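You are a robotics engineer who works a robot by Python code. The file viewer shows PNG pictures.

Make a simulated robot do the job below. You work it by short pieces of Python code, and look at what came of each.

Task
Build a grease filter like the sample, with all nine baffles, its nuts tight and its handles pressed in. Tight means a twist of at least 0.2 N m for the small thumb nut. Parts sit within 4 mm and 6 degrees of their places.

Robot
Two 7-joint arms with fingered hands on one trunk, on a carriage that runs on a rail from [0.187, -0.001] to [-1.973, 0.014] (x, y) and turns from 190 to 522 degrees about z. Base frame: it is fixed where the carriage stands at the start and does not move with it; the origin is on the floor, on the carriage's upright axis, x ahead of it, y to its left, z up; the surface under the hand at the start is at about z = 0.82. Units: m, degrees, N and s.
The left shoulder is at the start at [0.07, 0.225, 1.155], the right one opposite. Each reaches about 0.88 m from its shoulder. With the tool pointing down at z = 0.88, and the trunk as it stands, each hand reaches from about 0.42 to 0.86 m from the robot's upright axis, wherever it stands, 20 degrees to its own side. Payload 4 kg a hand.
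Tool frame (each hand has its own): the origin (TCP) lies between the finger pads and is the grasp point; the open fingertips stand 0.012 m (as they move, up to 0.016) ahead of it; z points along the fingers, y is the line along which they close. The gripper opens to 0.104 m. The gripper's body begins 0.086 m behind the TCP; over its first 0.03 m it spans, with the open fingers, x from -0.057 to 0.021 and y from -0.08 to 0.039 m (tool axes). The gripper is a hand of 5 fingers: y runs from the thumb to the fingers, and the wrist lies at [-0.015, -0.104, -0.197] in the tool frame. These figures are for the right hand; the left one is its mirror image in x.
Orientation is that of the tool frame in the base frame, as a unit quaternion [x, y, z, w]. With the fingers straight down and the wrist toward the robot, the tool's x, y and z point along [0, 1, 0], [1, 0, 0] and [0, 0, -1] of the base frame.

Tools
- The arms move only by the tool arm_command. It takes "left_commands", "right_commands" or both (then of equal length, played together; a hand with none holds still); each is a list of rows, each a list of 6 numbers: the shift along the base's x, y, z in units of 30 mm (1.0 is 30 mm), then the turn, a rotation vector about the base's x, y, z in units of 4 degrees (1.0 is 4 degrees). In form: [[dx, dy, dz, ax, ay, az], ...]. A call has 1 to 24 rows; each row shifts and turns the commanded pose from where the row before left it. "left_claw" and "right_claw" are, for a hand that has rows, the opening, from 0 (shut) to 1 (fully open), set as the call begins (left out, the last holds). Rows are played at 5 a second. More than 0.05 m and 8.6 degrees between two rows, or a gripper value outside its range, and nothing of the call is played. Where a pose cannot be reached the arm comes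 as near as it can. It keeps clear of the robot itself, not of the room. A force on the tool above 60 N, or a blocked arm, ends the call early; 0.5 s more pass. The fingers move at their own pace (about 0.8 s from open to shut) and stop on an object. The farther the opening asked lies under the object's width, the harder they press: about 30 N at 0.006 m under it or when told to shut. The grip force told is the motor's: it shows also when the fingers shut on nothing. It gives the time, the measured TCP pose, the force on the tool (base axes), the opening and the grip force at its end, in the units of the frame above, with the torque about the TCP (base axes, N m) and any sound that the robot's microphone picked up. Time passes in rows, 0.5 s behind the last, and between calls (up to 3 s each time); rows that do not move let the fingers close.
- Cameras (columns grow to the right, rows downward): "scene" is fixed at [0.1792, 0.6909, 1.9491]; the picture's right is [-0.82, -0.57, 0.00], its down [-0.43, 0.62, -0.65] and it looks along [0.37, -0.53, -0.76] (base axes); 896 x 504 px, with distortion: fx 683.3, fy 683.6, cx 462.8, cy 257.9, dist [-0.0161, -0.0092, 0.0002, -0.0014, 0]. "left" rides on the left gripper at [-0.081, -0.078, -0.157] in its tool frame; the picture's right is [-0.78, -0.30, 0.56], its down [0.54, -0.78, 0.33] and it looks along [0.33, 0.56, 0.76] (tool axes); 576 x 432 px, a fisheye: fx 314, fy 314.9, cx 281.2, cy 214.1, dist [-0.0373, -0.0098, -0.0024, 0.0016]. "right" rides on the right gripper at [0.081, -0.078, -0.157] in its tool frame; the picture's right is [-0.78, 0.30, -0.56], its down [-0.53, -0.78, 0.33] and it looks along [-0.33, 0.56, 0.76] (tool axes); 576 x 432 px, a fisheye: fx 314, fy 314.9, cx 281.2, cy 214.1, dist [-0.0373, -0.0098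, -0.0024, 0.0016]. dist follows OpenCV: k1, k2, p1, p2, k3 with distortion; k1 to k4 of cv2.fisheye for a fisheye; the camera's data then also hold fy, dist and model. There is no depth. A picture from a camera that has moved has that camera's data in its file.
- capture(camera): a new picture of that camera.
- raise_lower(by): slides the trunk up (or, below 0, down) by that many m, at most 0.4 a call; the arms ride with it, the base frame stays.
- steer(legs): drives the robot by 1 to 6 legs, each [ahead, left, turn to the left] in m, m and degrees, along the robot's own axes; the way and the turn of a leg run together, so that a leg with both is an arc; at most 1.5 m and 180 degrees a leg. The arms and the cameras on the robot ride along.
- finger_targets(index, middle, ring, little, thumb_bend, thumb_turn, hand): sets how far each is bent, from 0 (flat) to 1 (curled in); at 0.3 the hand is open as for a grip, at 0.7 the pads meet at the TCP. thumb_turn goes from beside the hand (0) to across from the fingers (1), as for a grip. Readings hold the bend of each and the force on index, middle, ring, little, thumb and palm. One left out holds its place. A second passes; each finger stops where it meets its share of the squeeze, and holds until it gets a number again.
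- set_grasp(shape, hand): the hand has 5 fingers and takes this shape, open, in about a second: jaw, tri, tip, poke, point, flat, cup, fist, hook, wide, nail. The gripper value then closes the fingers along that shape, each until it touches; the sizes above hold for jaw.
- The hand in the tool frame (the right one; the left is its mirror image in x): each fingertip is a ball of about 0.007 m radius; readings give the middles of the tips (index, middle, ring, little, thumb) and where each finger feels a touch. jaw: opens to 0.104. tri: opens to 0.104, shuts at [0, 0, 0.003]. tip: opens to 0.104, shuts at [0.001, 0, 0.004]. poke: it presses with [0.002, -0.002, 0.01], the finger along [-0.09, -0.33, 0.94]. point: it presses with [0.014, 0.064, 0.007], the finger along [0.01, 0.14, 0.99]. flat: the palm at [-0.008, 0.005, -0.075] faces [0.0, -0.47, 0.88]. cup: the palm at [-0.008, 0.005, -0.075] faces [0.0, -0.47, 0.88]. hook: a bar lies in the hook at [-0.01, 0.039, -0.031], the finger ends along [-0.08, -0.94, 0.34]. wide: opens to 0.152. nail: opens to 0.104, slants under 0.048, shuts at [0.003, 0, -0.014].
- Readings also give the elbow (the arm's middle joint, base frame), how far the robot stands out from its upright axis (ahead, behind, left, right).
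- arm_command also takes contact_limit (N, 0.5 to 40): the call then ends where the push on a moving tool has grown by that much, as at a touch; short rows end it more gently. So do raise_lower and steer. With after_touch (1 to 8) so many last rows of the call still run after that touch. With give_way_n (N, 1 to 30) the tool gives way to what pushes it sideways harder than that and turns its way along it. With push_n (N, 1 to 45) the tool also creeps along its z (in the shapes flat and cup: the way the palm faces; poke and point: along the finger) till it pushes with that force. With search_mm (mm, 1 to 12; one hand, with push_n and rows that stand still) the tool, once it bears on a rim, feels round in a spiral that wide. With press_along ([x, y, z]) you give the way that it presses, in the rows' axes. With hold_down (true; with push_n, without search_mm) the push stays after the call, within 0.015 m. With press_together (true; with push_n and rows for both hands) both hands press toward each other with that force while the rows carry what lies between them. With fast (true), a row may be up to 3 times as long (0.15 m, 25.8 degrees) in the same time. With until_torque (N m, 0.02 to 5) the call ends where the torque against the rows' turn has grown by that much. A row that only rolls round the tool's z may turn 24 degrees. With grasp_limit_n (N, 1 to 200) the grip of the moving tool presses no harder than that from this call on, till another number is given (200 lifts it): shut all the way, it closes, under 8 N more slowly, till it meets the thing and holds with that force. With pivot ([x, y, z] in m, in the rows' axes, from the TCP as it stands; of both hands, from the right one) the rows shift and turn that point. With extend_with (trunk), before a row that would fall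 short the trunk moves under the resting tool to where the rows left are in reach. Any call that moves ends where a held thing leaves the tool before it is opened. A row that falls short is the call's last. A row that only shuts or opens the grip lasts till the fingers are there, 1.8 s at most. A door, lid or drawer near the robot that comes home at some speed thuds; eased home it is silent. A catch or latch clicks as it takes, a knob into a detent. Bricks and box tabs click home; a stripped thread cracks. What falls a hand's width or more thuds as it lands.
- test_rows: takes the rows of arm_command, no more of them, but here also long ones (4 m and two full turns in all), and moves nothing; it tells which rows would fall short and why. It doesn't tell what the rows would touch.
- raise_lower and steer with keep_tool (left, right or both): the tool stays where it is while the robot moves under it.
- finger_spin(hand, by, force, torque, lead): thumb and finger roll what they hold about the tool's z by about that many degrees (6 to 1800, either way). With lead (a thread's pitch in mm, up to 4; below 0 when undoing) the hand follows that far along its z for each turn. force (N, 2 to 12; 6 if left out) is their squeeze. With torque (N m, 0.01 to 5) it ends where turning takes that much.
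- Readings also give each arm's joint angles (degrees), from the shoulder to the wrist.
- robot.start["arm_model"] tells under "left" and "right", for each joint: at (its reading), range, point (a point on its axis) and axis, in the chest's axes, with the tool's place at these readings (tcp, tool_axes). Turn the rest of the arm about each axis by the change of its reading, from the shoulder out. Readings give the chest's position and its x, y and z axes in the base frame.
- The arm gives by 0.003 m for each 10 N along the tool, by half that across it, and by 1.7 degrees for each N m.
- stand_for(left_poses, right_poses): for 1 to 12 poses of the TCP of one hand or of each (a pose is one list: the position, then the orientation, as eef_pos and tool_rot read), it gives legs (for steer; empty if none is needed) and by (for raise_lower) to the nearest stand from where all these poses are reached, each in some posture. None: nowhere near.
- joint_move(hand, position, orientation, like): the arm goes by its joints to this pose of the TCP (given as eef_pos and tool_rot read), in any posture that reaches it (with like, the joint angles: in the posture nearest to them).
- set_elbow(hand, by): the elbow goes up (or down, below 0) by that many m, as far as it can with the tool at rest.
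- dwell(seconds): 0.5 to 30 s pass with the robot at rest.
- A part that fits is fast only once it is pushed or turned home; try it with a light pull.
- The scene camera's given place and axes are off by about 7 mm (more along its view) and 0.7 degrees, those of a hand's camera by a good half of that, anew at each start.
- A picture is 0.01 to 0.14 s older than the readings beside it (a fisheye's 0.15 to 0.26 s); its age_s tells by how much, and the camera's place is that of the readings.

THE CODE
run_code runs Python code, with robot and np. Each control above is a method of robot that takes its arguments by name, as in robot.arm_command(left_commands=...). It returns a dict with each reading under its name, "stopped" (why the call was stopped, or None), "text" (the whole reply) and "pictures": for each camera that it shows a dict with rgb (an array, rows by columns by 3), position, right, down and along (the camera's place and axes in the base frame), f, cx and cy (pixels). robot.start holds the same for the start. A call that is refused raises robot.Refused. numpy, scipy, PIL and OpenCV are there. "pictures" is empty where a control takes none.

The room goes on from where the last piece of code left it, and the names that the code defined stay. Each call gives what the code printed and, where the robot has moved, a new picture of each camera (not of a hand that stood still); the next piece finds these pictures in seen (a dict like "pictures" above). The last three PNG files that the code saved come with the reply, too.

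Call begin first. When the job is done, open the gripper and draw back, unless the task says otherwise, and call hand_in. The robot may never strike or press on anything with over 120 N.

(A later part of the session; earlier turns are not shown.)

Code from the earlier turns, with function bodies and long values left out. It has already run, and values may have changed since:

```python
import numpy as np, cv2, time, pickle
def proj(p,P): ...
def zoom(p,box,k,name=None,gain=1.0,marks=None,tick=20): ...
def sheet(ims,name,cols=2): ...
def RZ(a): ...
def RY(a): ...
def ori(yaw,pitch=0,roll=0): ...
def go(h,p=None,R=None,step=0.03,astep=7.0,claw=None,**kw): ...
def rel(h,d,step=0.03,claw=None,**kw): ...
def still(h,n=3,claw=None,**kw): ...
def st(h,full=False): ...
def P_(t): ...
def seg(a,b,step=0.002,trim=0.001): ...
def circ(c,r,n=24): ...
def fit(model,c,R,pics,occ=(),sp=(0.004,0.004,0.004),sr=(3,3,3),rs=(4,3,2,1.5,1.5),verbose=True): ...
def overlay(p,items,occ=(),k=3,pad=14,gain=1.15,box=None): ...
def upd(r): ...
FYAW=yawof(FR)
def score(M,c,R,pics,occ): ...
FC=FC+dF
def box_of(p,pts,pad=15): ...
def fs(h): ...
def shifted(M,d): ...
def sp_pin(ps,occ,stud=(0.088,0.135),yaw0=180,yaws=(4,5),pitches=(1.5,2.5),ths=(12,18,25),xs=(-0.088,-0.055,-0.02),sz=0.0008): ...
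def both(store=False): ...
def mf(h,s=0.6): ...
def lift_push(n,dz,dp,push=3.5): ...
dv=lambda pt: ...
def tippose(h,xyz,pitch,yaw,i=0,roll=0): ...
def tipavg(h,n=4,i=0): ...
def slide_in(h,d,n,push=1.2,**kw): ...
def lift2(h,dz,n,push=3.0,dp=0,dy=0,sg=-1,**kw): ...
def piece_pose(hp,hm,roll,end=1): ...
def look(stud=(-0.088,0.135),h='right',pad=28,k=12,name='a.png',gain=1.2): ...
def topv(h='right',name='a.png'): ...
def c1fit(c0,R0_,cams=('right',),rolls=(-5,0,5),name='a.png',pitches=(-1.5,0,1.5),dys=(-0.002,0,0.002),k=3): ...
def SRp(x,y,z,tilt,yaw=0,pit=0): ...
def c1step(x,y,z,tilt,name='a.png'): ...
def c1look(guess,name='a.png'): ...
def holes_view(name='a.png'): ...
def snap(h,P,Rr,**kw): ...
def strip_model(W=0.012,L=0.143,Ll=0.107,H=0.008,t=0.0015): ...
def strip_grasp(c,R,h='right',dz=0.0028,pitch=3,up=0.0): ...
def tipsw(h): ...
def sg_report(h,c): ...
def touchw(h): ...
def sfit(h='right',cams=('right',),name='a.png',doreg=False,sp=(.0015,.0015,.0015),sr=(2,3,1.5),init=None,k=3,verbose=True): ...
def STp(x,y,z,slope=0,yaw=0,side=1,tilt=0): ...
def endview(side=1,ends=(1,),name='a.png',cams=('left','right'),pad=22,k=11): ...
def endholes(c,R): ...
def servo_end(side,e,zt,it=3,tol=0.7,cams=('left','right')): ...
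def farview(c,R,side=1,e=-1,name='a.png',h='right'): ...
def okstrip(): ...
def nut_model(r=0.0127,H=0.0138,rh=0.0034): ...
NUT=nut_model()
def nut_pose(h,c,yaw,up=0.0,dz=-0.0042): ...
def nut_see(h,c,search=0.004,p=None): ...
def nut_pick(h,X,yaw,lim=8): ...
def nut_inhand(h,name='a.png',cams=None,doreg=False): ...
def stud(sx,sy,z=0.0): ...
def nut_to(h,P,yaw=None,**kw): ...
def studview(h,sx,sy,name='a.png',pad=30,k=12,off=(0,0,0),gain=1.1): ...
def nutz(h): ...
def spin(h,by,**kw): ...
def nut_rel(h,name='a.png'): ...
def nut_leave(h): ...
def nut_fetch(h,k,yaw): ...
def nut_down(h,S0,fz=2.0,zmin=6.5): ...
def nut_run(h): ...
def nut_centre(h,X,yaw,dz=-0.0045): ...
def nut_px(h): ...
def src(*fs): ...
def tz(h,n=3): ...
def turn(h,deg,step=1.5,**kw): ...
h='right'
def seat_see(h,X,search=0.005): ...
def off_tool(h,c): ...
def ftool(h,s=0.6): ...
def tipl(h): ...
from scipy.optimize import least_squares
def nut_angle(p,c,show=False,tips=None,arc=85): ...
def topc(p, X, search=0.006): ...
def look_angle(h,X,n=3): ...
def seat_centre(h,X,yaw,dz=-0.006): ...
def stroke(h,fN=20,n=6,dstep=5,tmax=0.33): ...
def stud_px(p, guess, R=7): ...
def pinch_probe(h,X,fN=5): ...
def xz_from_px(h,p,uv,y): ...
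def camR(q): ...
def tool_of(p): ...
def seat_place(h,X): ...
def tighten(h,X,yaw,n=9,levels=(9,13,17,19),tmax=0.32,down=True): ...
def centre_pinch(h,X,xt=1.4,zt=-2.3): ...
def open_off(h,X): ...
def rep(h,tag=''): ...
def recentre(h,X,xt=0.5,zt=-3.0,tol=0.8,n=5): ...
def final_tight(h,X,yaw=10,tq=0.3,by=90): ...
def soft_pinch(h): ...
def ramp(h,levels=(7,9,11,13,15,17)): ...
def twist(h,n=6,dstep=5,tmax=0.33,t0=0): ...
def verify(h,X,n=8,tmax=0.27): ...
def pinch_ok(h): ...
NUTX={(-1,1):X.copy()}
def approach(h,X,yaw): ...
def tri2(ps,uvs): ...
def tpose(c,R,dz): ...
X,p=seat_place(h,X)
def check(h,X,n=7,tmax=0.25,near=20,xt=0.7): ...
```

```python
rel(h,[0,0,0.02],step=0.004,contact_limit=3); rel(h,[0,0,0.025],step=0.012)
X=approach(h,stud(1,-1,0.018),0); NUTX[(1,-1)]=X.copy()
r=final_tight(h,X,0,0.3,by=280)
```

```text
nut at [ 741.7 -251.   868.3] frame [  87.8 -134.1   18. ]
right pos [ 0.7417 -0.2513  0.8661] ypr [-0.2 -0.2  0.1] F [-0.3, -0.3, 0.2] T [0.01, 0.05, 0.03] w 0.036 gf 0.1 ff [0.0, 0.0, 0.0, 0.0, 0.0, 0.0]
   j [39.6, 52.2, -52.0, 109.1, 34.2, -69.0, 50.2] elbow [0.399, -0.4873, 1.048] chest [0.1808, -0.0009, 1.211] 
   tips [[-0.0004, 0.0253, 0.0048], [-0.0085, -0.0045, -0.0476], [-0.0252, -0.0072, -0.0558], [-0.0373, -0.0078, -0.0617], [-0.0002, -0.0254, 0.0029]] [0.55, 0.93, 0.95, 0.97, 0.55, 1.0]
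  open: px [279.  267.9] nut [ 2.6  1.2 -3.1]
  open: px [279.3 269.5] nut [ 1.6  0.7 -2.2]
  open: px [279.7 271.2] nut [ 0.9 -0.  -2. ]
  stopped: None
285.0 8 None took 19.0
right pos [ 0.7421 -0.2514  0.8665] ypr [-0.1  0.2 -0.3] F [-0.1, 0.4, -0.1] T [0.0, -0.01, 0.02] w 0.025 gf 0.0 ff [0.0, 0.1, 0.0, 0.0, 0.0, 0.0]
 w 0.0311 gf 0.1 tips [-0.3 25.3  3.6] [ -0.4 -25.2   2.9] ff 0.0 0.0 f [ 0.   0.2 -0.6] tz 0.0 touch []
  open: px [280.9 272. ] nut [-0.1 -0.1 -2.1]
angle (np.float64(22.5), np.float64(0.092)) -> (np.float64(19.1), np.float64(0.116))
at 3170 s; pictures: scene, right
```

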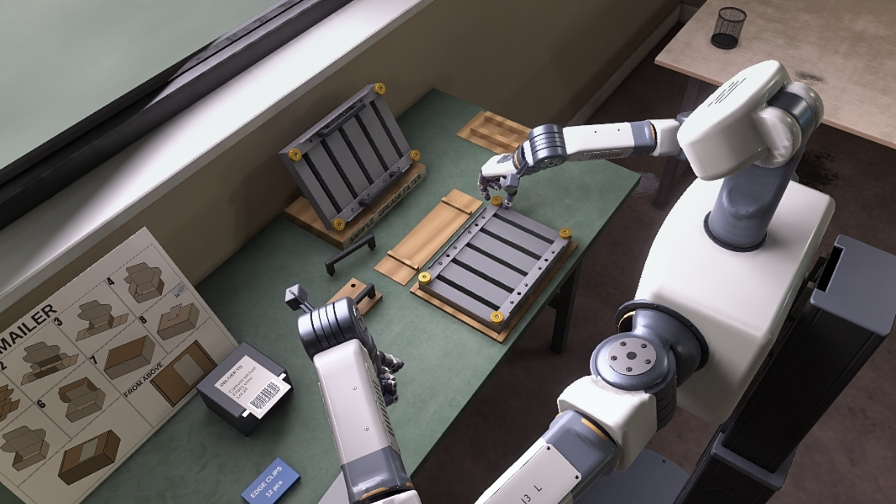

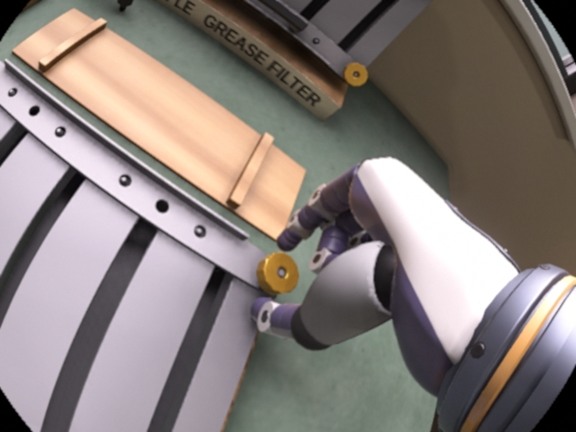

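```python
r=final_tight(h,X,0,0.3,by=300)
```

```text
open: px [280.9 271.9] nut [ 0.2 -0.2 -2.5]
  stopped: None
301.0 9 None took 20.9
right pos [ 0.7423 -0.2515  0.8664] ypr [ 0.  -0.1  0.2] F [0.2, 0.6, -1.3] T [0.02, -0.04, 0.02] w 0.026 gf 0.0 ff [0.0, 0.0, 0.0, 0.0, 0.0, 0.0]
 w 0.0328 gf 0.0 tips [ 1.6 25.3  4.6] [ -0.3 -25.6   2.5] ff 0.0 0.0 f [-0.1  0.1 -0. ] tz -0.01 touch []
  open: px [280.9 272. ] nut [-0.1 -0.1 -2.1]
angle (np.float64(18.6), np.float64(0.105)) -> (np.float64(17.6), np.float64(0.134))
at 3195 s; pictures: scene
```

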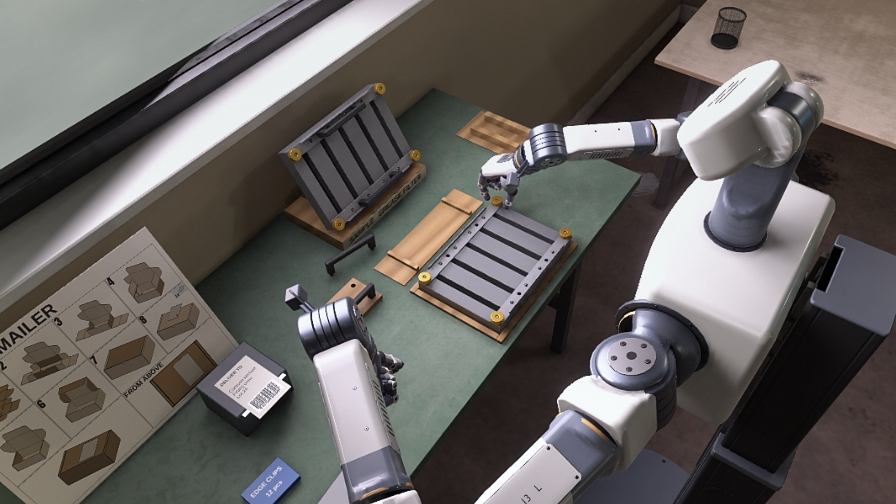

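```python
o=check(h,X,n=10,tmax=0.30,near=25)
```

```text
yaw 32.3
  open: px [281.9 271.8] nut [ 0.1 -0.4 -3.5]
  open: px [281.2 269.5] nut [ 0.7  1.1 -2.8]
pinch w 0.0174 gf 2.5 tips [-0.5 16.1  3.4] [ -0.1 -16.1   2.6] ff 1.1 0.4 f [-1.5  0.9 -4.1] tz 0.04 touch [[0.2, 13.4, 4.1]]
right pos [ 0.7412 -0.2535  0.8659] ypr [32.1  0.1 -0.1] F [-0.5, -0.5, 0.7] T [0.0, 0.01, -0.02] w 0.0333 gf 0.1 ff [0.0, 0.0, 0.0, 0.0, 0.1, 0.0]
angle (np.float64(11.7), np.float64(0.133)) -> (np.float64(11.1), np.float64(0.155)) torques []
at 3208 s; pictures: scene, right
```

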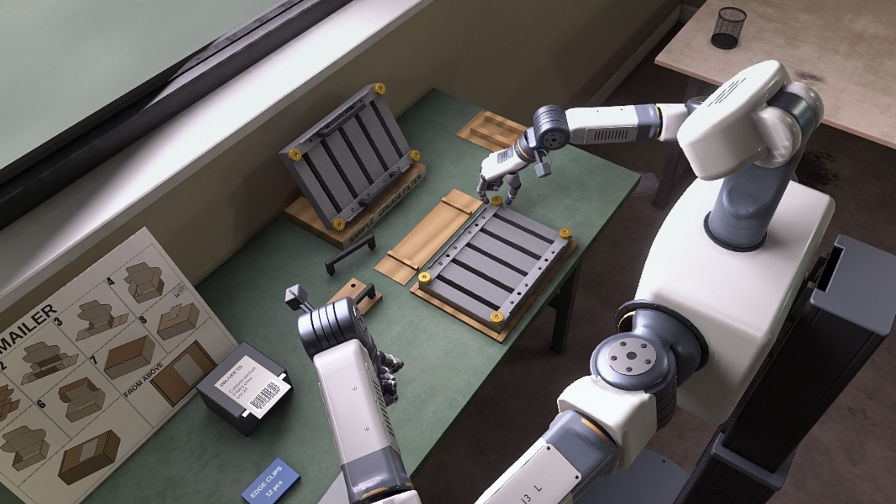

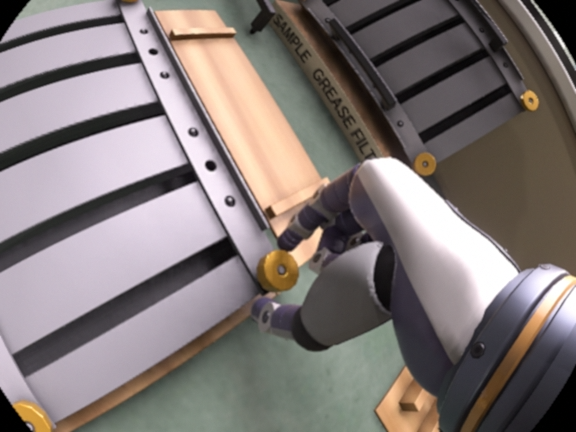

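```python
go(h,None,ori(0,0),astep=3); still(h,2); recentre(h,X,xt=0.7,zt=-2.0,tol=0.6)
o=verify(h,X,n=9,tmax=0.30)
```

```text
open: px [280.  271.7] nut [ 0.9 -0.5 -2.7]
pinch w 0.0241 gf 4.9 tips [ 0.4 17.   3.7] [ -0.2 -19.3   1.9] ff 4.0 3.9 f [-0.6 -0.3 -0.6] tz 0.0 touch [[0.7, 10.8, 4.0], [0.0, -13.2, 2.0]]
  ramp 7 [ 0.2 -0.1  0.2] [ 0.2 16.4  4.4] [  0.1 -17.3   2. ] 5.6 5.6 -0.02
  ramp 9 [-0.3  0.1 -0.1] [ 1.6 16.7  4. ] [ -0.2 -17.9   2.6] 8.2 8.2 -0.05
  ramp 11 [-0.3 -0.4 -0.3] [ 1.1 15.6  3.8] [ -0.2 -17.9   2.6] 9.4 9.9 -0.03
  ramp 13 [-0.5 -0.8  0. ] [ 1.1 15.6  3.8] [  0.2 -17.9   3. ] 11.8 12.2 -0.07
  ramp 15 [-0.8 -0.6  0.3] [-0.1 16.4  3.7] [  0.  -17.4   3.2] 13.6 14.0 -0.01
  ramp 17 [-0.3 -0.6  0.1] [-0.1 16.4  3.7] [  0.  -17.4   3.2] 15.1 15.1 0.03
   None None tz 0.05 0.03 f [ 0.2 -1.1 -0.1] [ 1.3 16.2  4. ] [ -1.  -18.1   2.6]
   None None tz 0.05 0.12 f [ 0.5 -0.6 -0.1] [ 1.9 15.9  4.2] [ -0.5 -17.    2.9]
   None None tz 0.15 0.18 f [-0.9 -0.4 -0.2] [ 1.9 15.9  4.2] [ -2.7 -18.3   2.5]
   None None tz 0.28 0.32 f [-0.6  0.   0.2] [ 1.9 15.9  4.2] [ -1.3 -17.6   3. ]
right pos [ 0.742  -0.2513  0.8657] ypr [-19.6  -0.    0. ] F [-0.6, 0.1, 0.7] T [-0.01, -0.01, 0.01] w 0.0351 gf 0.1 ff [0.1, 0.0, 0.1, 0.0, 0.1, 0.1]
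angle (np.float64(17.2), np.float64(0.108)) -> (np.float64(16.3), np.float64(0.139)) torques [0.04 0.08 0.16 0.3 ]
at 3229 s; pictures: scene, right
```

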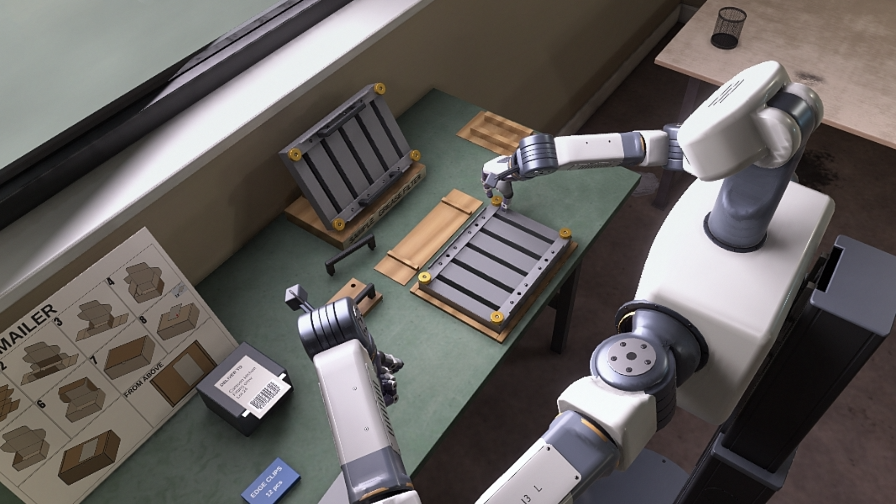

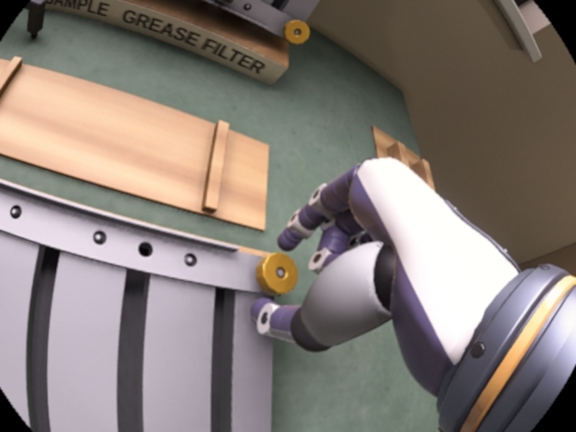

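```python
rel(h,[0,0,0.02],step=0.004,contact_limit=3); rel(h,[0,0,0.05],step=0.012)
go(h,np.array([0.68,-0.10,0.96]),ori(10,0),step=0.025)
upd(robot.raise_lower(by=0.11,keep_tool='both')); st(h,True)
X=approach(h,NUTX[(-1,1)],5); NUTX[(-1,1)]=X.copy()
o=check(h,X,n=6,tmax=0.28,near=10)
```

```text
right pos [ 0.6806 -0.0995  0.96  ] ypr [10.   0.   0.2] F [-0.2, 0.0, 0.5] T [-0.01, 0.0, 0.01] w 0.0351 gf 0.0 ff [0.1, 0.0, 0.0, 0.0, 0.0, 0.1]
   j [40.5, 37.5, -62.6, 117.1, 22.6, -79.3, 57.0] elbow [0.44, -0.4169, 1.113] chest [0.1812, -0.0018, 1.318] 
   tips [[0.0003, 0.0254, 0.0034], [-0.0081, -0.0036, -0.0484], [-0.025, -0.0064, -0.0556], [-0.0362, -0.0088, -0.0621], [0.0004, -0.0263, 0.0033]] [0.55, 0.93, 0.95, 0.96, 0.56, 1.0]
nut at [566.5  18.6 868.3] frame [-89.3 134.2  18. ]
right pos [0.5668 0.0168 0.8649] ypr [ 4.9  0.1 -0.2] F [0.0, 0.4, 0.6] T [-0.01, 0.0, 0.01] w 0.0351 gf 0.1 ff [0.0, 0.1, 0.1, 0.0, 0.0, 0.0]
   j [28.0, 19.5, -78.1, 112.1, -4.2, -88.5, 74.6] elbow [0.4099, -0.3217, 1.0341] chest [0.1808, -0.0008, 1.3214] 
   tips [[0.0003, 0.0254, 0.0034], [-0.0081, -0.0036, -0.0484], [-0.025, -0.0064, -0.0556], [-0.0362, -0.0088, -0.0621], [0.0004, -0.0263, 0.0033]] [0.55, 0.93, 0.95, 0.96, 0.56, 1.0]
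yaw 2.0
  open: px [278.8 268.1] nut [ 3.   0.6 -3.8]
  open: px [280.6 269.7] nut [ 1.5  0.3 -3.8]
  open: px [282.  269.5] nut [ 0.5  1.1 -3.5]
pinch w 0.0238 gf 3.0 tips [ 1.3 18.7  3.9] [  0.1 -19.5   2.8] ff 2.3 2.4 f [ 0.2 -0.4 -0. ] tz 0.01 touch [[1.2, 13.1, 4.6], [0.0, -12.8, 3.7]]
  ramp 7 [ 0.1 -0.2 -0.2] [ 1.3 18.7  3.9] [  0.1 -19.5   2.8] 2.3 2.5 0.01
  ramp 9 [ 0.2 -0.2  0.4] [ 1.3 18.7  3.9] [  0.1 -19.5   2.8] 3.4 3.5 -0.01
  ramp 11 [ 0.2 -0.6  0. ] [ 0.  17.6  3.7] [  0.1 -19.5   2.8] 4.5 4.6 -0.01
  ramp 13 [ 0.  -0.1 -0. ] [ 0.  17.6  3.7] [  0.7 -17.5   2.6] 4.8 5.2 0.0
  ramp 15 [-0.2 -0.6 -0.1] [ 0.  17.6  3.7] [  0.7 -17.5   2.6] 5.4 5.7 -0.02
  ramp 17 [-0.3 -0.1 -0.1] [ 0.  17.6  3.7] [  0.7 -17.5   2.6] 6.8 7.0 -0.02
   None None tz 0.01 -0.02 f [-1.3 -1.7  0.3] [ 0.2 16.3  4.6] [ -0.5 -17.5   2.9]
   None None tz 0.06 0.05 f [ 0.5 -1.1  0.9] [ 0.2 16.3  4.6] [ -0.7 -16.7   2. ]
   None None tz 0.08 0.11 f [ 1.1 -1.9  0.6] [ 0.1 16.4  3.9] [ -0.2 -17.1   2.3]
   None None tz 0.12 0.14 f [ 0.4 -0.9  1.2] [ 0.1 16.4  3.9] [ -1.5 -17.7   2.2]
   None None tz 0.17 0.21 f [ 0.1 -0.3 -0.1] [ 0.  17.3  4. ] [ -1.5 -17.7   2.2]
   None None tz 0.22 0.3 f [0.2 0.1 0.4] [ 0.  17.3  4. ] [ -1.5 -17.7   2.2]
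right pos [0.5672 0.0197 0.8653] ypr [-28.2   0.3   0.1] F [-0.2, 0.1, -0.4] T [0.02, 0.01, 0.02] w 0.0367 gf 0.0 ff [0.1, 0.0, 0.0, 0.0, 0.0, 0.1]
angle (np.float64(14.7), np.float64(0.065)) -> (np.float64(14.8), np.float64(0.117)) torques [-0.    0.06  0.1   0.13  0.19  0.26]
at 3269 s; pictures: scene, right
```

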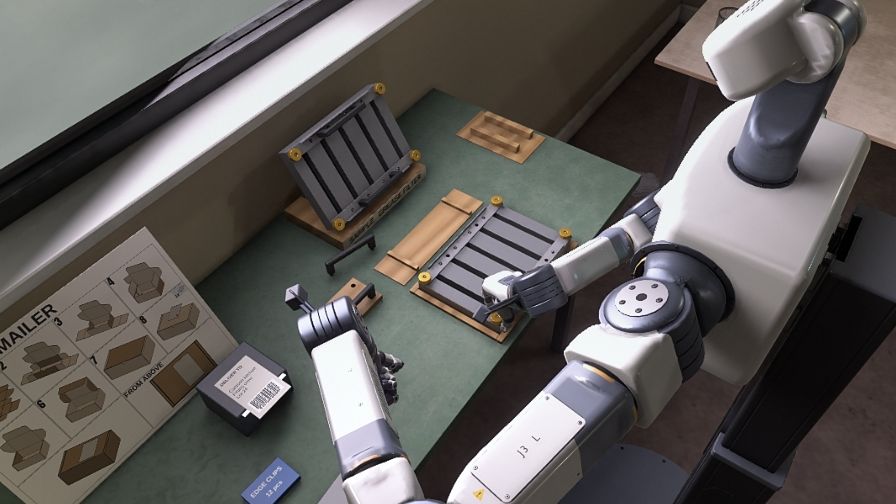

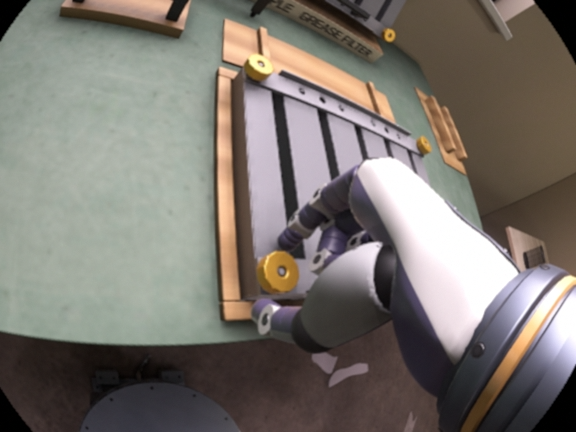

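```python
go(h,None,ori(5,0),astep=4)
rel(h,[0,0,0.02],step=0.004,contact_limit=3); rel(h,[0,0,0.05],step=0.012)
go(h,np.array([0.70,-0.05,0.97]),ori(10,0),step=0.025)
upd(robot.raise_lower(by=-0.11,keep_tool='both')); st(h,True)
go('left',np.array([0.58,0.36,1.08]),ori(80,-52),step=0.025)
HA=np.array([0.825,0.153,0.86]); HB=np.array([0.915,0.04,0.85])
V=[]
V.append(snap(h,np.array([0.80,0.03,0.95]),ori(10,0)))
V.append(snap(h,np.array([0.78,0.02,0.92]),RY(-25)@ori(15,0)))
V.append(snap(h,np.array([0.83,-0.04,0.93]),ori(-15,0)))
for i,q in enumerate(V): zoom(q,box_of(q,[HA+[0,0.07,0],HA-[0,0.07,0],HB+[0,0.07,0],HB-[0,0.07,0]],pad=30),5,name='v%d.png'%i,gain=1.5)
```

```text
right pos [ 0.7001 -0.0506  0.9718] ypr [ 9.8 -0.3  0. ] F [0.2, 0.5, 0.0] T [0.02, 0.01, 0.01] w 0.0367 gf 0.1 ff [0.0, 0.0, 0.0, 0.0, 0.0, 0.0]
   j [52.6, 25.5, -55.7, 116.9, 31.3, -98.0, 54.6] elbow [0.5064, -0.3574, 1.0283] chest [0.1802, 0.0002, 1.2134] 
   tips [[-0.0002, 0.0255, 0.0036], [-0.0096, -0.004, -0.0475], [-0.0251, -0.0075, -0.0551], [-0.0362, -0.008, -0.0607], [0.0, -0.0267, 0.0031]] [0.56, 0.93, 0.95, 0.96, 0.55, 1.0]
at 3286 s; pictures: scene, right, left, v0.png, v1.png, v2.png
```

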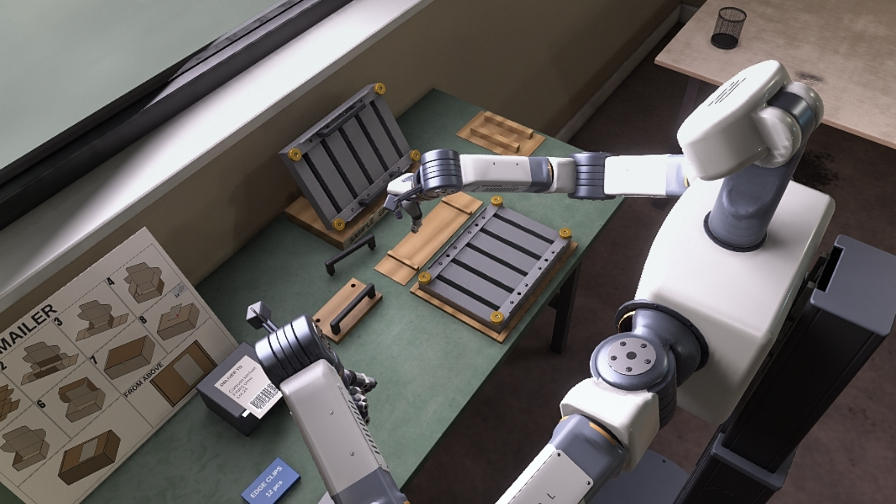

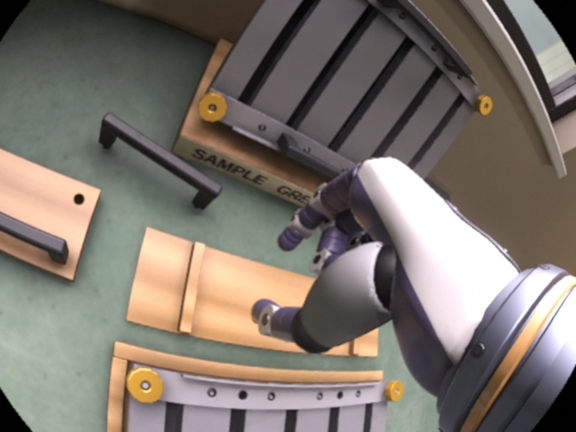

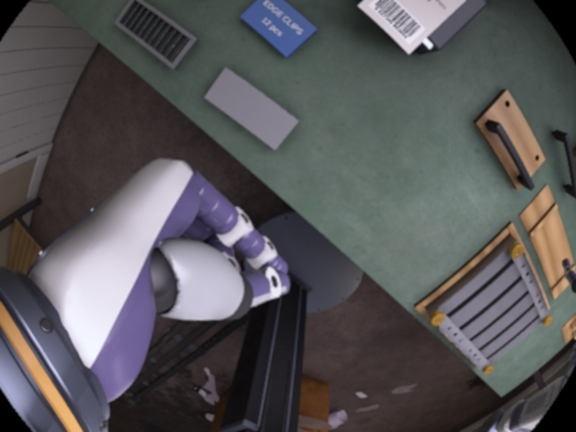

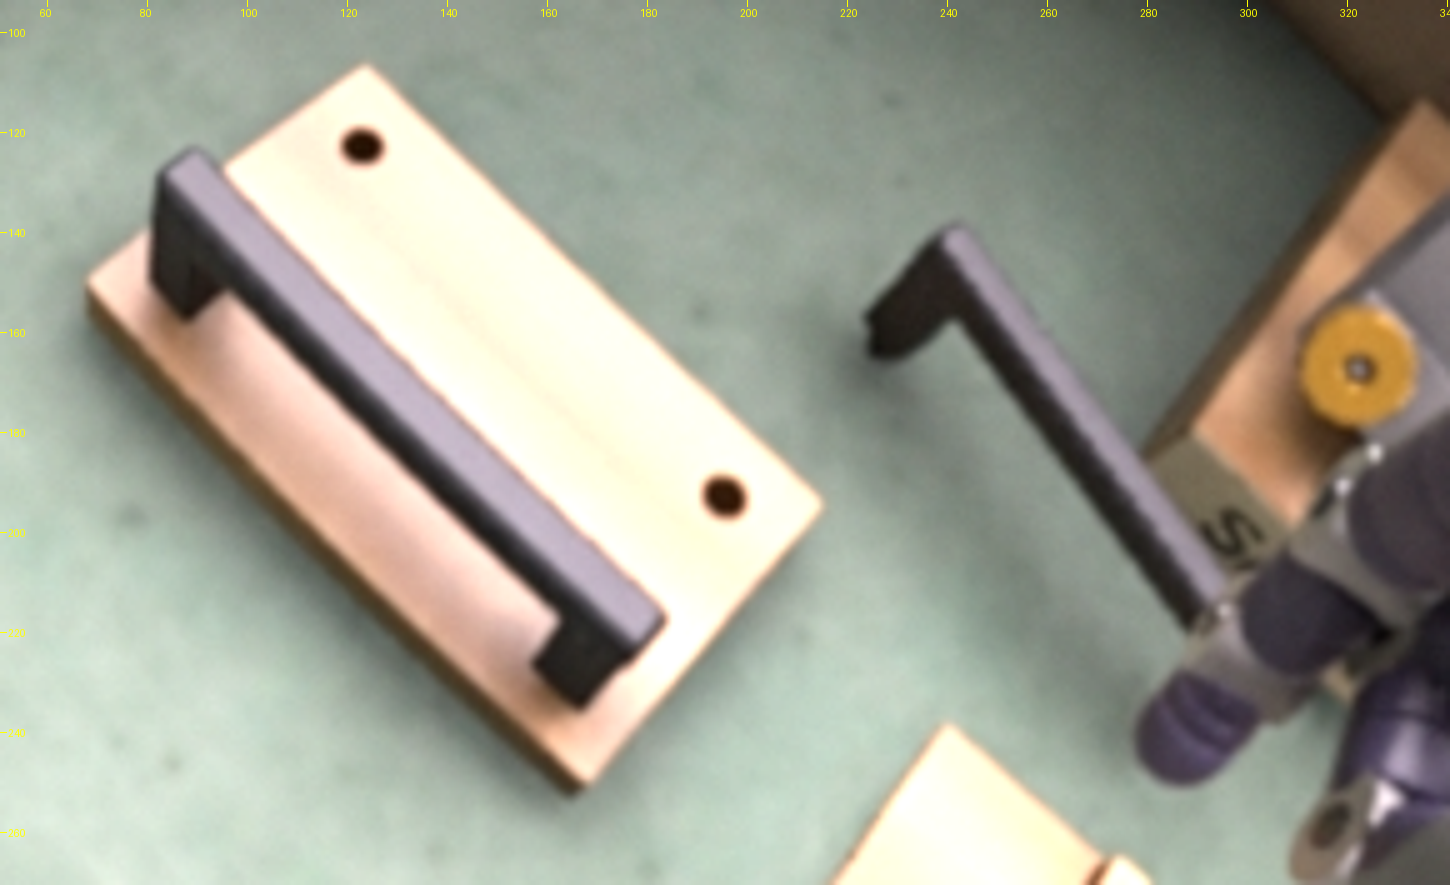

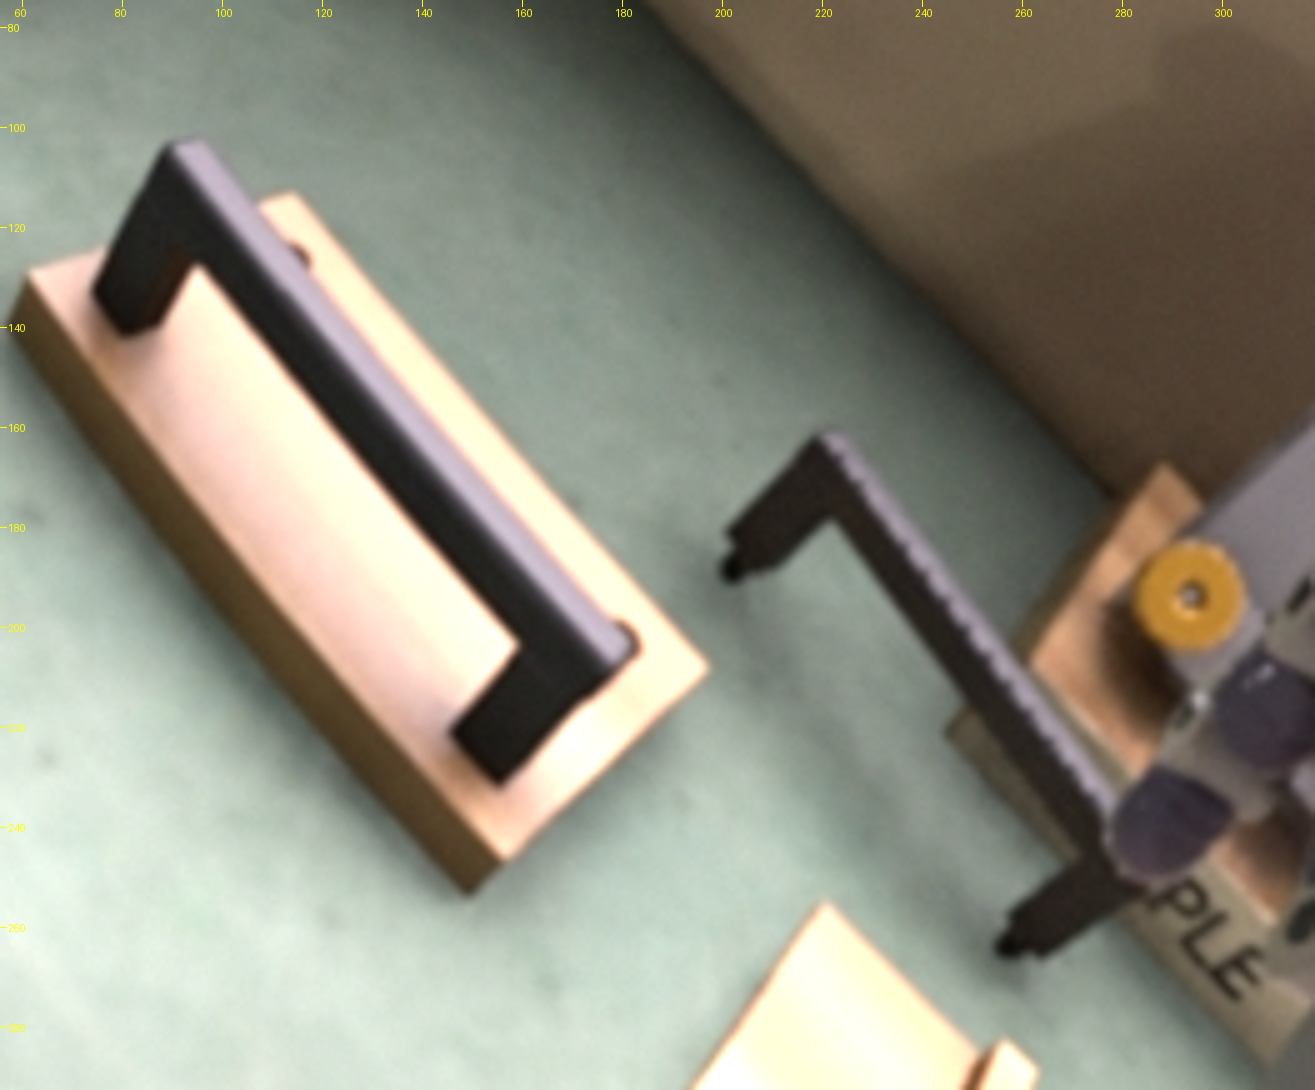

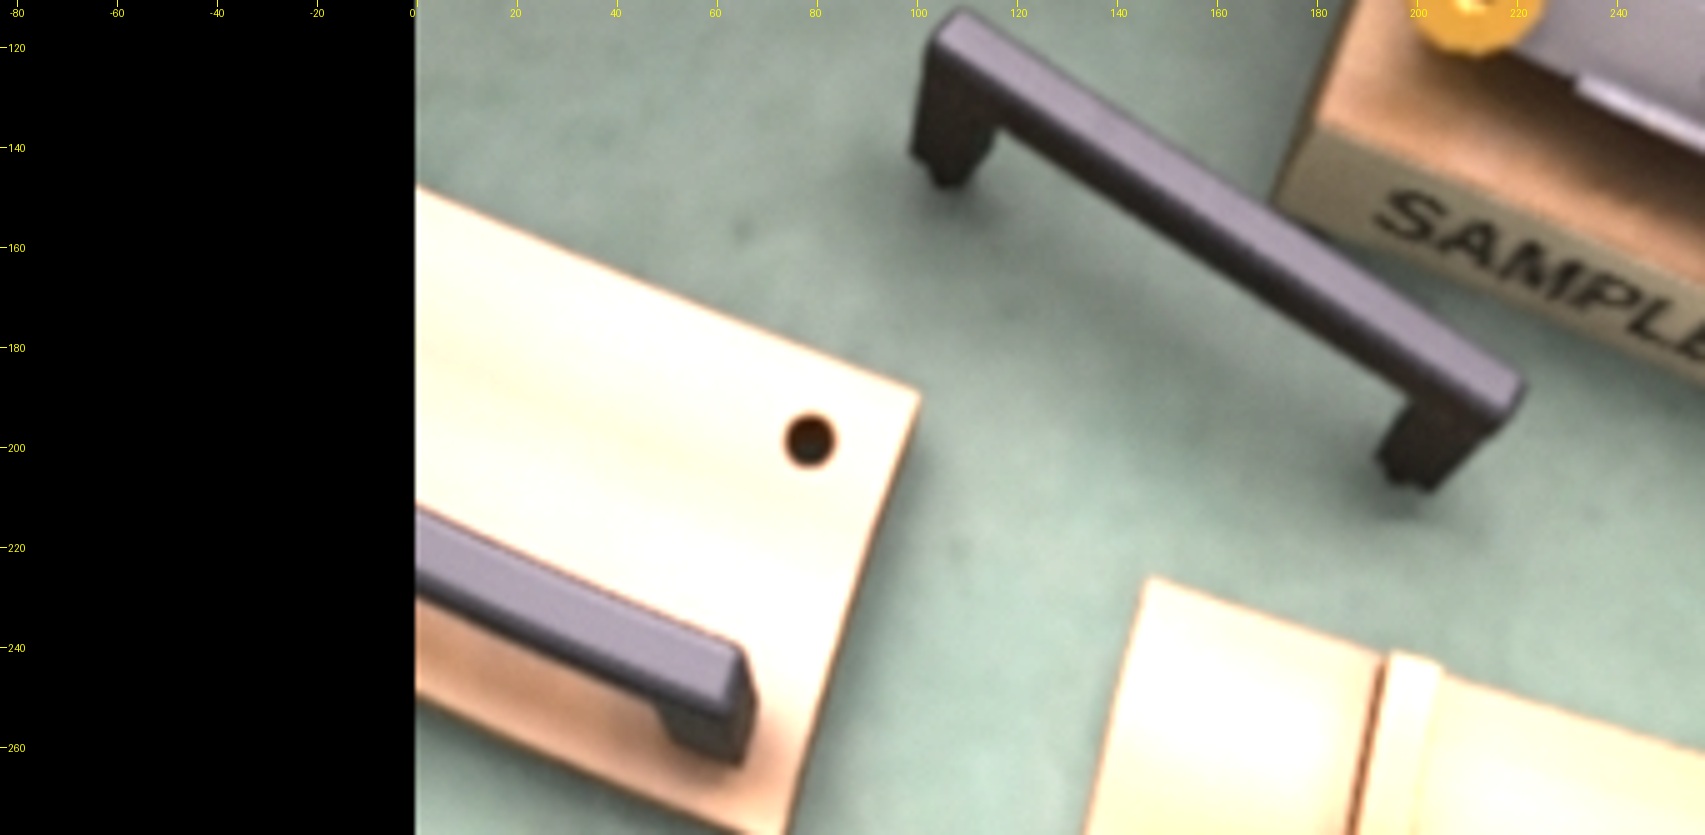

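```python
obs=[]  # (handle, view, px, (sx, kindy, sy, kindz))
def add(hn,v,px,sx,ky,sy,kz): obs.append((hn,v,px,sx,ky,sy,kz))
for a in [(0,(83,128),-1,'o',1,'t'),(0,(90,122.5),1,'o',1,'t'),(0,(176.5,224),-1,'o',-1,'t'),(0,(184,217),1,'o',-1,'t'),(0,(166.5,235.5),-1,'o',-1,'b'),(0,(157,226.5),-1,'i',-1,'b'),(0,(88,158),-1,'i',1,'b'),(0,(80.5,149.5),-1,'o',1,'b'),(0,(162,216),-1,'i',-1,'u'),
 (1,(89.5,103),-1,'o',1,'t'),(1,(96,102),1,'o',1,'t'),(1,(178.5,209),-1,'o',-1,'t'),(1,(155.5,232),-1,'o',-1,'b'),(1,(145.5,221),-1,'i',-1,'b'),(1,(74,133),-1,'o',1,'b'),(1,(80.5,142),-1,'i',1,'b'),(1,(159,203),-1,'i',-1,'u'),
 (2,(61,252),-1,'o',-1,'t'),(2,(65,240),1,'o',-1,'t'),(2,(64.5,264),-1,'o',-1,'b'),(2,(68.5,251),1,'o',-1,'b')]: add(0,*a)
for a in [(0,(238.5,141),-1,'o',1,'t'),(0,(242.5,138),1,'o',1,'t'),(1,(219,162),-1,'o',1,'t'),(1,(201.5,188.5),0,'p',1,'p'),(1,(257,263.5),0,'p',-1,'p'),(1,(200.5,181),-1,'o',1,'b'),(1,(263.5,266),-1,'o',-1,'b'),
 (2,(103,118),-1,'o',1,'t'),(2,(109,112),1,'o',1,'t'),(2,(216.5,194),-1,'o',-1,'t'),(2,(221.5,186.5),1,'o',-1,'t'),(2,(202,209.5),-1,'o',-1,'b'),(2,(191.5,202.5),-1,'i',-1,'b'),(2,(98.5,141),-1,'o',1,'b'),(2,(106,145.5),0,'p',1,'p')]: add(1,*a)
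def hres(x):
    L,w,t,H,b,pl=x[8:14]; res=[]
    for hn,v,px,sx,ky,sy,kz in obs:
        c=x[4*hn:4*hn+3]; R=RZ(x[4*hn+3])
        q=np.array([sx*w,sy*{'o':L,'i':L-t,'p':L-t/2}[ky],{'t':0,'b':-H,'u':-b,'p':-H-pl}[kz]])
        res+=list(proj(V[v],(c+R@q)*1e-3)-np.array(px))
    return np.array(res)
s=least_squares(hres,[825,153,868,0,915,40,862,-13,60,6,12,32,10,9],loss='soft_l1'); print(np.round(s.x,1),np.round(np.abs(s.fun).mean(),2),np.round(np.abs(s.fun).max(),2))
print(type(NUT),NUT if not hasattr(NUT,'shape') else NUT.shape)
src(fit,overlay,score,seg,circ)
```

```text
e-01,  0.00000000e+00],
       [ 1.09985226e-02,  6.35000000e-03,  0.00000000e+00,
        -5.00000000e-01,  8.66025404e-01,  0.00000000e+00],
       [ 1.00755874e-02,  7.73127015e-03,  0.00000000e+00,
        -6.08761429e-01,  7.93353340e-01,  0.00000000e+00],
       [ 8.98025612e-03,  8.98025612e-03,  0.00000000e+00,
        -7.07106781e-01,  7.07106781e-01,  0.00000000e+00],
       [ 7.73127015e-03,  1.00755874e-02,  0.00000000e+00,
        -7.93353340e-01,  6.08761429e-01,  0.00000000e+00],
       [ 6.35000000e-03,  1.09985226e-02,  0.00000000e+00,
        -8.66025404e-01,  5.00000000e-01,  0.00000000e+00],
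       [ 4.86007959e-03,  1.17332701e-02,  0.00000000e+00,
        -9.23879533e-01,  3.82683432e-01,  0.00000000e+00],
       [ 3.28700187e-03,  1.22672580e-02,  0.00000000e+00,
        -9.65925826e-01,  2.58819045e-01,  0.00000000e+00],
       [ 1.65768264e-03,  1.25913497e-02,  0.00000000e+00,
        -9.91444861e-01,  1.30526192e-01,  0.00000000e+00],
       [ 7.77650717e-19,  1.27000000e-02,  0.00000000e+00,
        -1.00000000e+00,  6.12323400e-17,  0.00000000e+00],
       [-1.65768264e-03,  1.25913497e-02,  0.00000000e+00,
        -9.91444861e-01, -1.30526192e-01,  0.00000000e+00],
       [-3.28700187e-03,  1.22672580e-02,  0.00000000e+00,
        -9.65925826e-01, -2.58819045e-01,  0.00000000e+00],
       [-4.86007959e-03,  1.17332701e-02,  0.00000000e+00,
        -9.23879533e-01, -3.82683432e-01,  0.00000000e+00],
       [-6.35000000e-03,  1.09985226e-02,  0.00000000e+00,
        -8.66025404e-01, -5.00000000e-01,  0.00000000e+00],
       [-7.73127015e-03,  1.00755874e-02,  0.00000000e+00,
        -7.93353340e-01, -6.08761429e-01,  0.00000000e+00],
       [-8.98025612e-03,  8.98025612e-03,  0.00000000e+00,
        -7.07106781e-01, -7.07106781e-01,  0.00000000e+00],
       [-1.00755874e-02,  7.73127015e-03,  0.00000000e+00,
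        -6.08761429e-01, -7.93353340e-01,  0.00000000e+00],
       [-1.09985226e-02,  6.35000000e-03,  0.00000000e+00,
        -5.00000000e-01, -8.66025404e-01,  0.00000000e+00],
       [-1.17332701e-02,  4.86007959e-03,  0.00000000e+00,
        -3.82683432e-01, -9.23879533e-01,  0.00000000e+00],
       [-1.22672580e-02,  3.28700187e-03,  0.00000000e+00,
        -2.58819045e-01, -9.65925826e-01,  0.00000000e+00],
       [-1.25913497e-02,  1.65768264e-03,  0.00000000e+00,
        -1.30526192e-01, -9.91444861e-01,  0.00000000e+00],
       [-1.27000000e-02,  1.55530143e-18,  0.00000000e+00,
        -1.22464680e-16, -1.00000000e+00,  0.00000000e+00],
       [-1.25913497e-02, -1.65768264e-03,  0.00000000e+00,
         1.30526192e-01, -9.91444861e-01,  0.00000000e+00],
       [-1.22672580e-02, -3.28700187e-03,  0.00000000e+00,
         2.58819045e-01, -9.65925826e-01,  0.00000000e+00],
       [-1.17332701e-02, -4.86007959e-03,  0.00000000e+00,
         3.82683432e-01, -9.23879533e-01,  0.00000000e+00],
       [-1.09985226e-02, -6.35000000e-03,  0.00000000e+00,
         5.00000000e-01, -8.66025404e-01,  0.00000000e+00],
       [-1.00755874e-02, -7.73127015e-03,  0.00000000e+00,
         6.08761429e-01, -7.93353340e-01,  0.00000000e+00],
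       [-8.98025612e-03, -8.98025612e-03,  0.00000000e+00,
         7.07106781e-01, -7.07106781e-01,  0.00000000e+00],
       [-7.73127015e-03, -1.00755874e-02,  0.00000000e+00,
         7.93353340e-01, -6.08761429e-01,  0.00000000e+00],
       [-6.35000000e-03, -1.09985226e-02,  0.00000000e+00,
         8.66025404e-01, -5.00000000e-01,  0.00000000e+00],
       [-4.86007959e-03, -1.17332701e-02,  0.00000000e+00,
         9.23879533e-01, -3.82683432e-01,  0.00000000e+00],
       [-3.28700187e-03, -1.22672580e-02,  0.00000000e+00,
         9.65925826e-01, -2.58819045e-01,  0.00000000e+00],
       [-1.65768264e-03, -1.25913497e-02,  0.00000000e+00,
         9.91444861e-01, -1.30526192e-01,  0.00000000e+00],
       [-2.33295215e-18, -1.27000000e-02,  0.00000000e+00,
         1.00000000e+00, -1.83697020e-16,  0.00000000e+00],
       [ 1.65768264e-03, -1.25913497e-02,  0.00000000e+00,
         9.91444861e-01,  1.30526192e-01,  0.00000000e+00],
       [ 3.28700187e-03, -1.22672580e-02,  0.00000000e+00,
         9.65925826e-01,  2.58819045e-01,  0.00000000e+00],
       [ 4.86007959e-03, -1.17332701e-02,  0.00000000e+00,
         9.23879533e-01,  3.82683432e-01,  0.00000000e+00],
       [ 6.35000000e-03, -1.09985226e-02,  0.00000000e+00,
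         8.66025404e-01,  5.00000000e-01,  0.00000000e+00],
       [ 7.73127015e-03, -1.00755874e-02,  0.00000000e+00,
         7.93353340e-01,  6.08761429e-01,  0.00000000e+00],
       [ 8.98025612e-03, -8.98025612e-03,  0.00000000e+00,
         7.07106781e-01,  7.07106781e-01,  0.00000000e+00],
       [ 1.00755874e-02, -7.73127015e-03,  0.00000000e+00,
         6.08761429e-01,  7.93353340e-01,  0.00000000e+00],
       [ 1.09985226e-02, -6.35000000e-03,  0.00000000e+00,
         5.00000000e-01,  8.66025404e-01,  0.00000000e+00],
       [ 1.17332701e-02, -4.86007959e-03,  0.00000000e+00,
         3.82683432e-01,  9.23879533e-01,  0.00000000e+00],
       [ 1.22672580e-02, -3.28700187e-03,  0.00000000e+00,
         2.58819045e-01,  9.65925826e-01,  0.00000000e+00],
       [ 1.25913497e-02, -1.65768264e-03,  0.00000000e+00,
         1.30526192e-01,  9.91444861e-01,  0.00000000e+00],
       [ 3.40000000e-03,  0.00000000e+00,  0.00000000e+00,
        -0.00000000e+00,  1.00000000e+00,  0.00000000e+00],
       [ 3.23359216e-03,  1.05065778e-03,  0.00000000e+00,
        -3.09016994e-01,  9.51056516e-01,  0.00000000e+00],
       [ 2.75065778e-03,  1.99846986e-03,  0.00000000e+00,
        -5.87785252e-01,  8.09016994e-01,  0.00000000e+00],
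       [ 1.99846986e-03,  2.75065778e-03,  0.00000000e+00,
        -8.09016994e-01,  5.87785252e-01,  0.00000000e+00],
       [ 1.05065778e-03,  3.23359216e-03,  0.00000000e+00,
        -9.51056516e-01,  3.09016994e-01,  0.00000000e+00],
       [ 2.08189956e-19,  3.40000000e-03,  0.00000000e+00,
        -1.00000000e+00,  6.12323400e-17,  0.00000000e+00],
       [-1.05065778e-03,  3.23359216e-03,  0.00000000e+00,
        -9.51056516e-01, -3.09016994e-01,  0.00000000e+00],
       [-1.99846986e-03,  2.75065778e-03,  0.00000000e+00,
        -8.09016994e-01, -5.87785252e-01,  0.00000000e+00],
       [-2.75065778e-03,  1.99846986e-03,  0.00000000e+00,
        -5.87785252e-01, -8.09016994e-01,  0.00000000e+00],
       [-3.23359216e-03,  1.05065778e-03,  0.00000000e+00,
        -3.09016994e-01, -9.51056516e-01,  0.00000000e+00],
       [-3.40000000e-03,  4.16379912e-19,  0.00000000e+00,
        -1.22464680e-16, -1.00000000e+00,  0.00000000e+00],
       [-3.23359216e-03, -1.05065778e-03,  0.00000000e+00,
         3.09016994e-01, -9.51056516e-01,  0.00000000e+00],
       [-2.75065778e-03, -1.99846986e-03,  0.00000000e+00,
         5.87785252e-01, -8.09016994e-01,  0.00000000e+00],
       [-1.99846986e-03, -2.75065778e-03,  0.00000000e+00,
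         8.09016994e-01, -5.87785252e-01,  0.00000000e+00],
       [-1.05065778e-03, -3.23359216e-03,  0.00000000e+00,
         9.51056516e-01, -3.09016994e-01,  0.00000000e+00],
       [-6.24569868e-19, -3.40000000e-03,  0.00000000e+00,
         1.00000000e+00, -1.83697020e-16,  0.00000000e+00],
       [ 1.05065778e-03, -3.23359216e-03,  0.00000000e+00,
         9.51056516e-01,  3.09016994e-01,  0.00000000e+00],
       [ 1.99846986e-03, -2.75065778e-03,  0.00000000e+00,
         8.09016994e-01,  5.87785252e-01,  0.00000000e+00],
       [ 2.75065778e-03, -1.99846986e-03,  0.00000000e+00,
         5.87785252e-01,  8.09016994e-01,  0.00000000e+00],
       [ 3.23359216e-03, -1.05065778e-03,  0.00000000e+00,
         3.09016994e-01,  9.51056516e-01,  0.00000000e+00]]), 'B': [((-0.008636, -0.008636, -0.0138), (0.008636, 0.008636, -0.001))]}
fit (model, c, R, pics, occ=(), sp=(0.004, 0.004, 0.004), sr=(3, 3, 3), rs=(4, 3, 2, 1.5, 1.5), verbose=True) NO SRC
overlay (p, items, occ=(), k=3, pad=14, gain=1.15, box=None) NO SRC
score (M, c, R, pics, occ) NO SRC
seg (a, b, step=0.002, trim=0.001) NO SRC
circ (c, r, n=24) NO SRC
at 3286 s; pictures: none, as the robot has not moved
```

```python
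print(np.round(s.x,1),np.round(np.abs(s.fun).mean(),2),np.round(np.abs(s.fun).max(),2)); HX=s.x.copy()
print({k:(getattr(v,'shape',None) or v) for k,v in NUT.items()}); print(np.round(seg((0,0,0),(0.005,0,0)),4)); print(np.round(circ((0,0,0),0.003,4),4))
```

```text
[ 8.220e+02  1.545e+02  8.696e+02 -8.000e-01  9.227e+02  4.410e+01
  8.643e+02 -1.410e+01  6.100e+01  4.600e+00  1.350e+01  3.540e+01
  9.400e+00  7.800e+00] 0.78 2.34
{'E': (68, 6), 'B': [((-0.008636, -0.008636, -0.0138), (0.008636, 0.008636, -0.001))]}
[[0.001 0.    0.    1.    0.    0.   ]
 [0.004 0.    0.    1.    0.    0.   ]]
[[ 0.003  0.     0.    -0.     1.     0.   ]
 [ 0.     0.003  0.    -1.     0.     0.   ]
 [-0.003  0.     0.    -0.    -1.     0.   ]
 [-0.    -0.003  0.     1.    -0.     0.   ]]
at 3286 s; pictures: none, as the robot has not moved
```

```python
def handle_model(L=61,w=5,t=14,H=35,b=10,pl=9,pr=3.2):
    L,w,t,H,b,pl,pr=[v*1e-3 for v in (L,w,t,H,b,pl,pr)]; E=[]
    for sx in (-1,1):
        E+=[seg((sx*w,-L,0),(sx*w,L,0),0.003),seg((sx*w,-L+t,-b),(sx*w,L-t,-b),0.003)]
        for sy in (-1,1):
            E+=[seg((sx*w,sy*L,0),(sx*w,sy*L,-H),0.0015),seg((sx*w,sy*(L-t),-b),(sx*w,sy*(L-t),-H),0.0015),seg((sx*w,sy*L,-H),(sx*w,sy*(L-t),-H),0.001)]
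    for sy in (-1,1):
        E+=[seg((-w,sy*L,0),(w,sy*L,0),0.001),seg((-w,sy*L,-H),(w,sy*L,-H),0.001),seg((-w,sy*(L-t),-H),(w,sy*(L-t),-H),0.001)]
    e=0.0004
    B=[((-w+e,-L+e,-b+e),(w-e,L-e,-e)),((-w+e,L-t+e,-H+e),(w-e,L-e,-e)),((-w+e,-L+e,-H+e),(w-e,-L+t-e,-e))]
    return {'E':np.concatenate(E),'B':B}
HM=handle_model()
cA,RA=fit(HM,HX[0:3]*1e-3,RZ(HX[3]),V,sp=(.002,.002,.002),sr=(2,2,2))
cB,RB=fit(HM,HX[4:7]*1e-3,RZ(HX[7]),V,sp=(.002,.002,.002),sr=(2,2,2))
print(cA,cB)
print('sample nut',tri2(V,((322,167.3),(293.5,193.5),(211,107))))
sheet([overlay(V[1],[(HM,cA,RA)],k=6,pad=12,gain=1.6),overlay(V[0],[(HM,cA,RA)],k=6,pad=12,gain=1.6),overlay(V[1],[(HM,cB,RB)],k=6,pad=16,gain=1.6),overlay(V[2],[(HM,cB,RB)],k=6,pad=12,gain=1.6)],'a.png',2)
```

```text
fit c [0.8232 0.1541 0.8687] ypr [-0.86  2.35 -0.18] n 723 inl 0.44 sd [0.23 0.15 0.29] [0.29 0.58 0.22]
  fit c [0.9232 0.0448 0.8647] ypr [-15.46   1.77  -1.02] n 828 inl 0.34 sd [0.34 0.27 0.32] [0.45 0.87 0.45]
[0.82315217 0.15406068 0.86873228] [0.92320575 0.04484625 0.864704  ]
sample nut (array([0.9691, 0.0186, 0.8897]), [np.float64(0.8), np.float64(1.0), np.float64(1.0)])
at 3286 s; pictures: a.png
```

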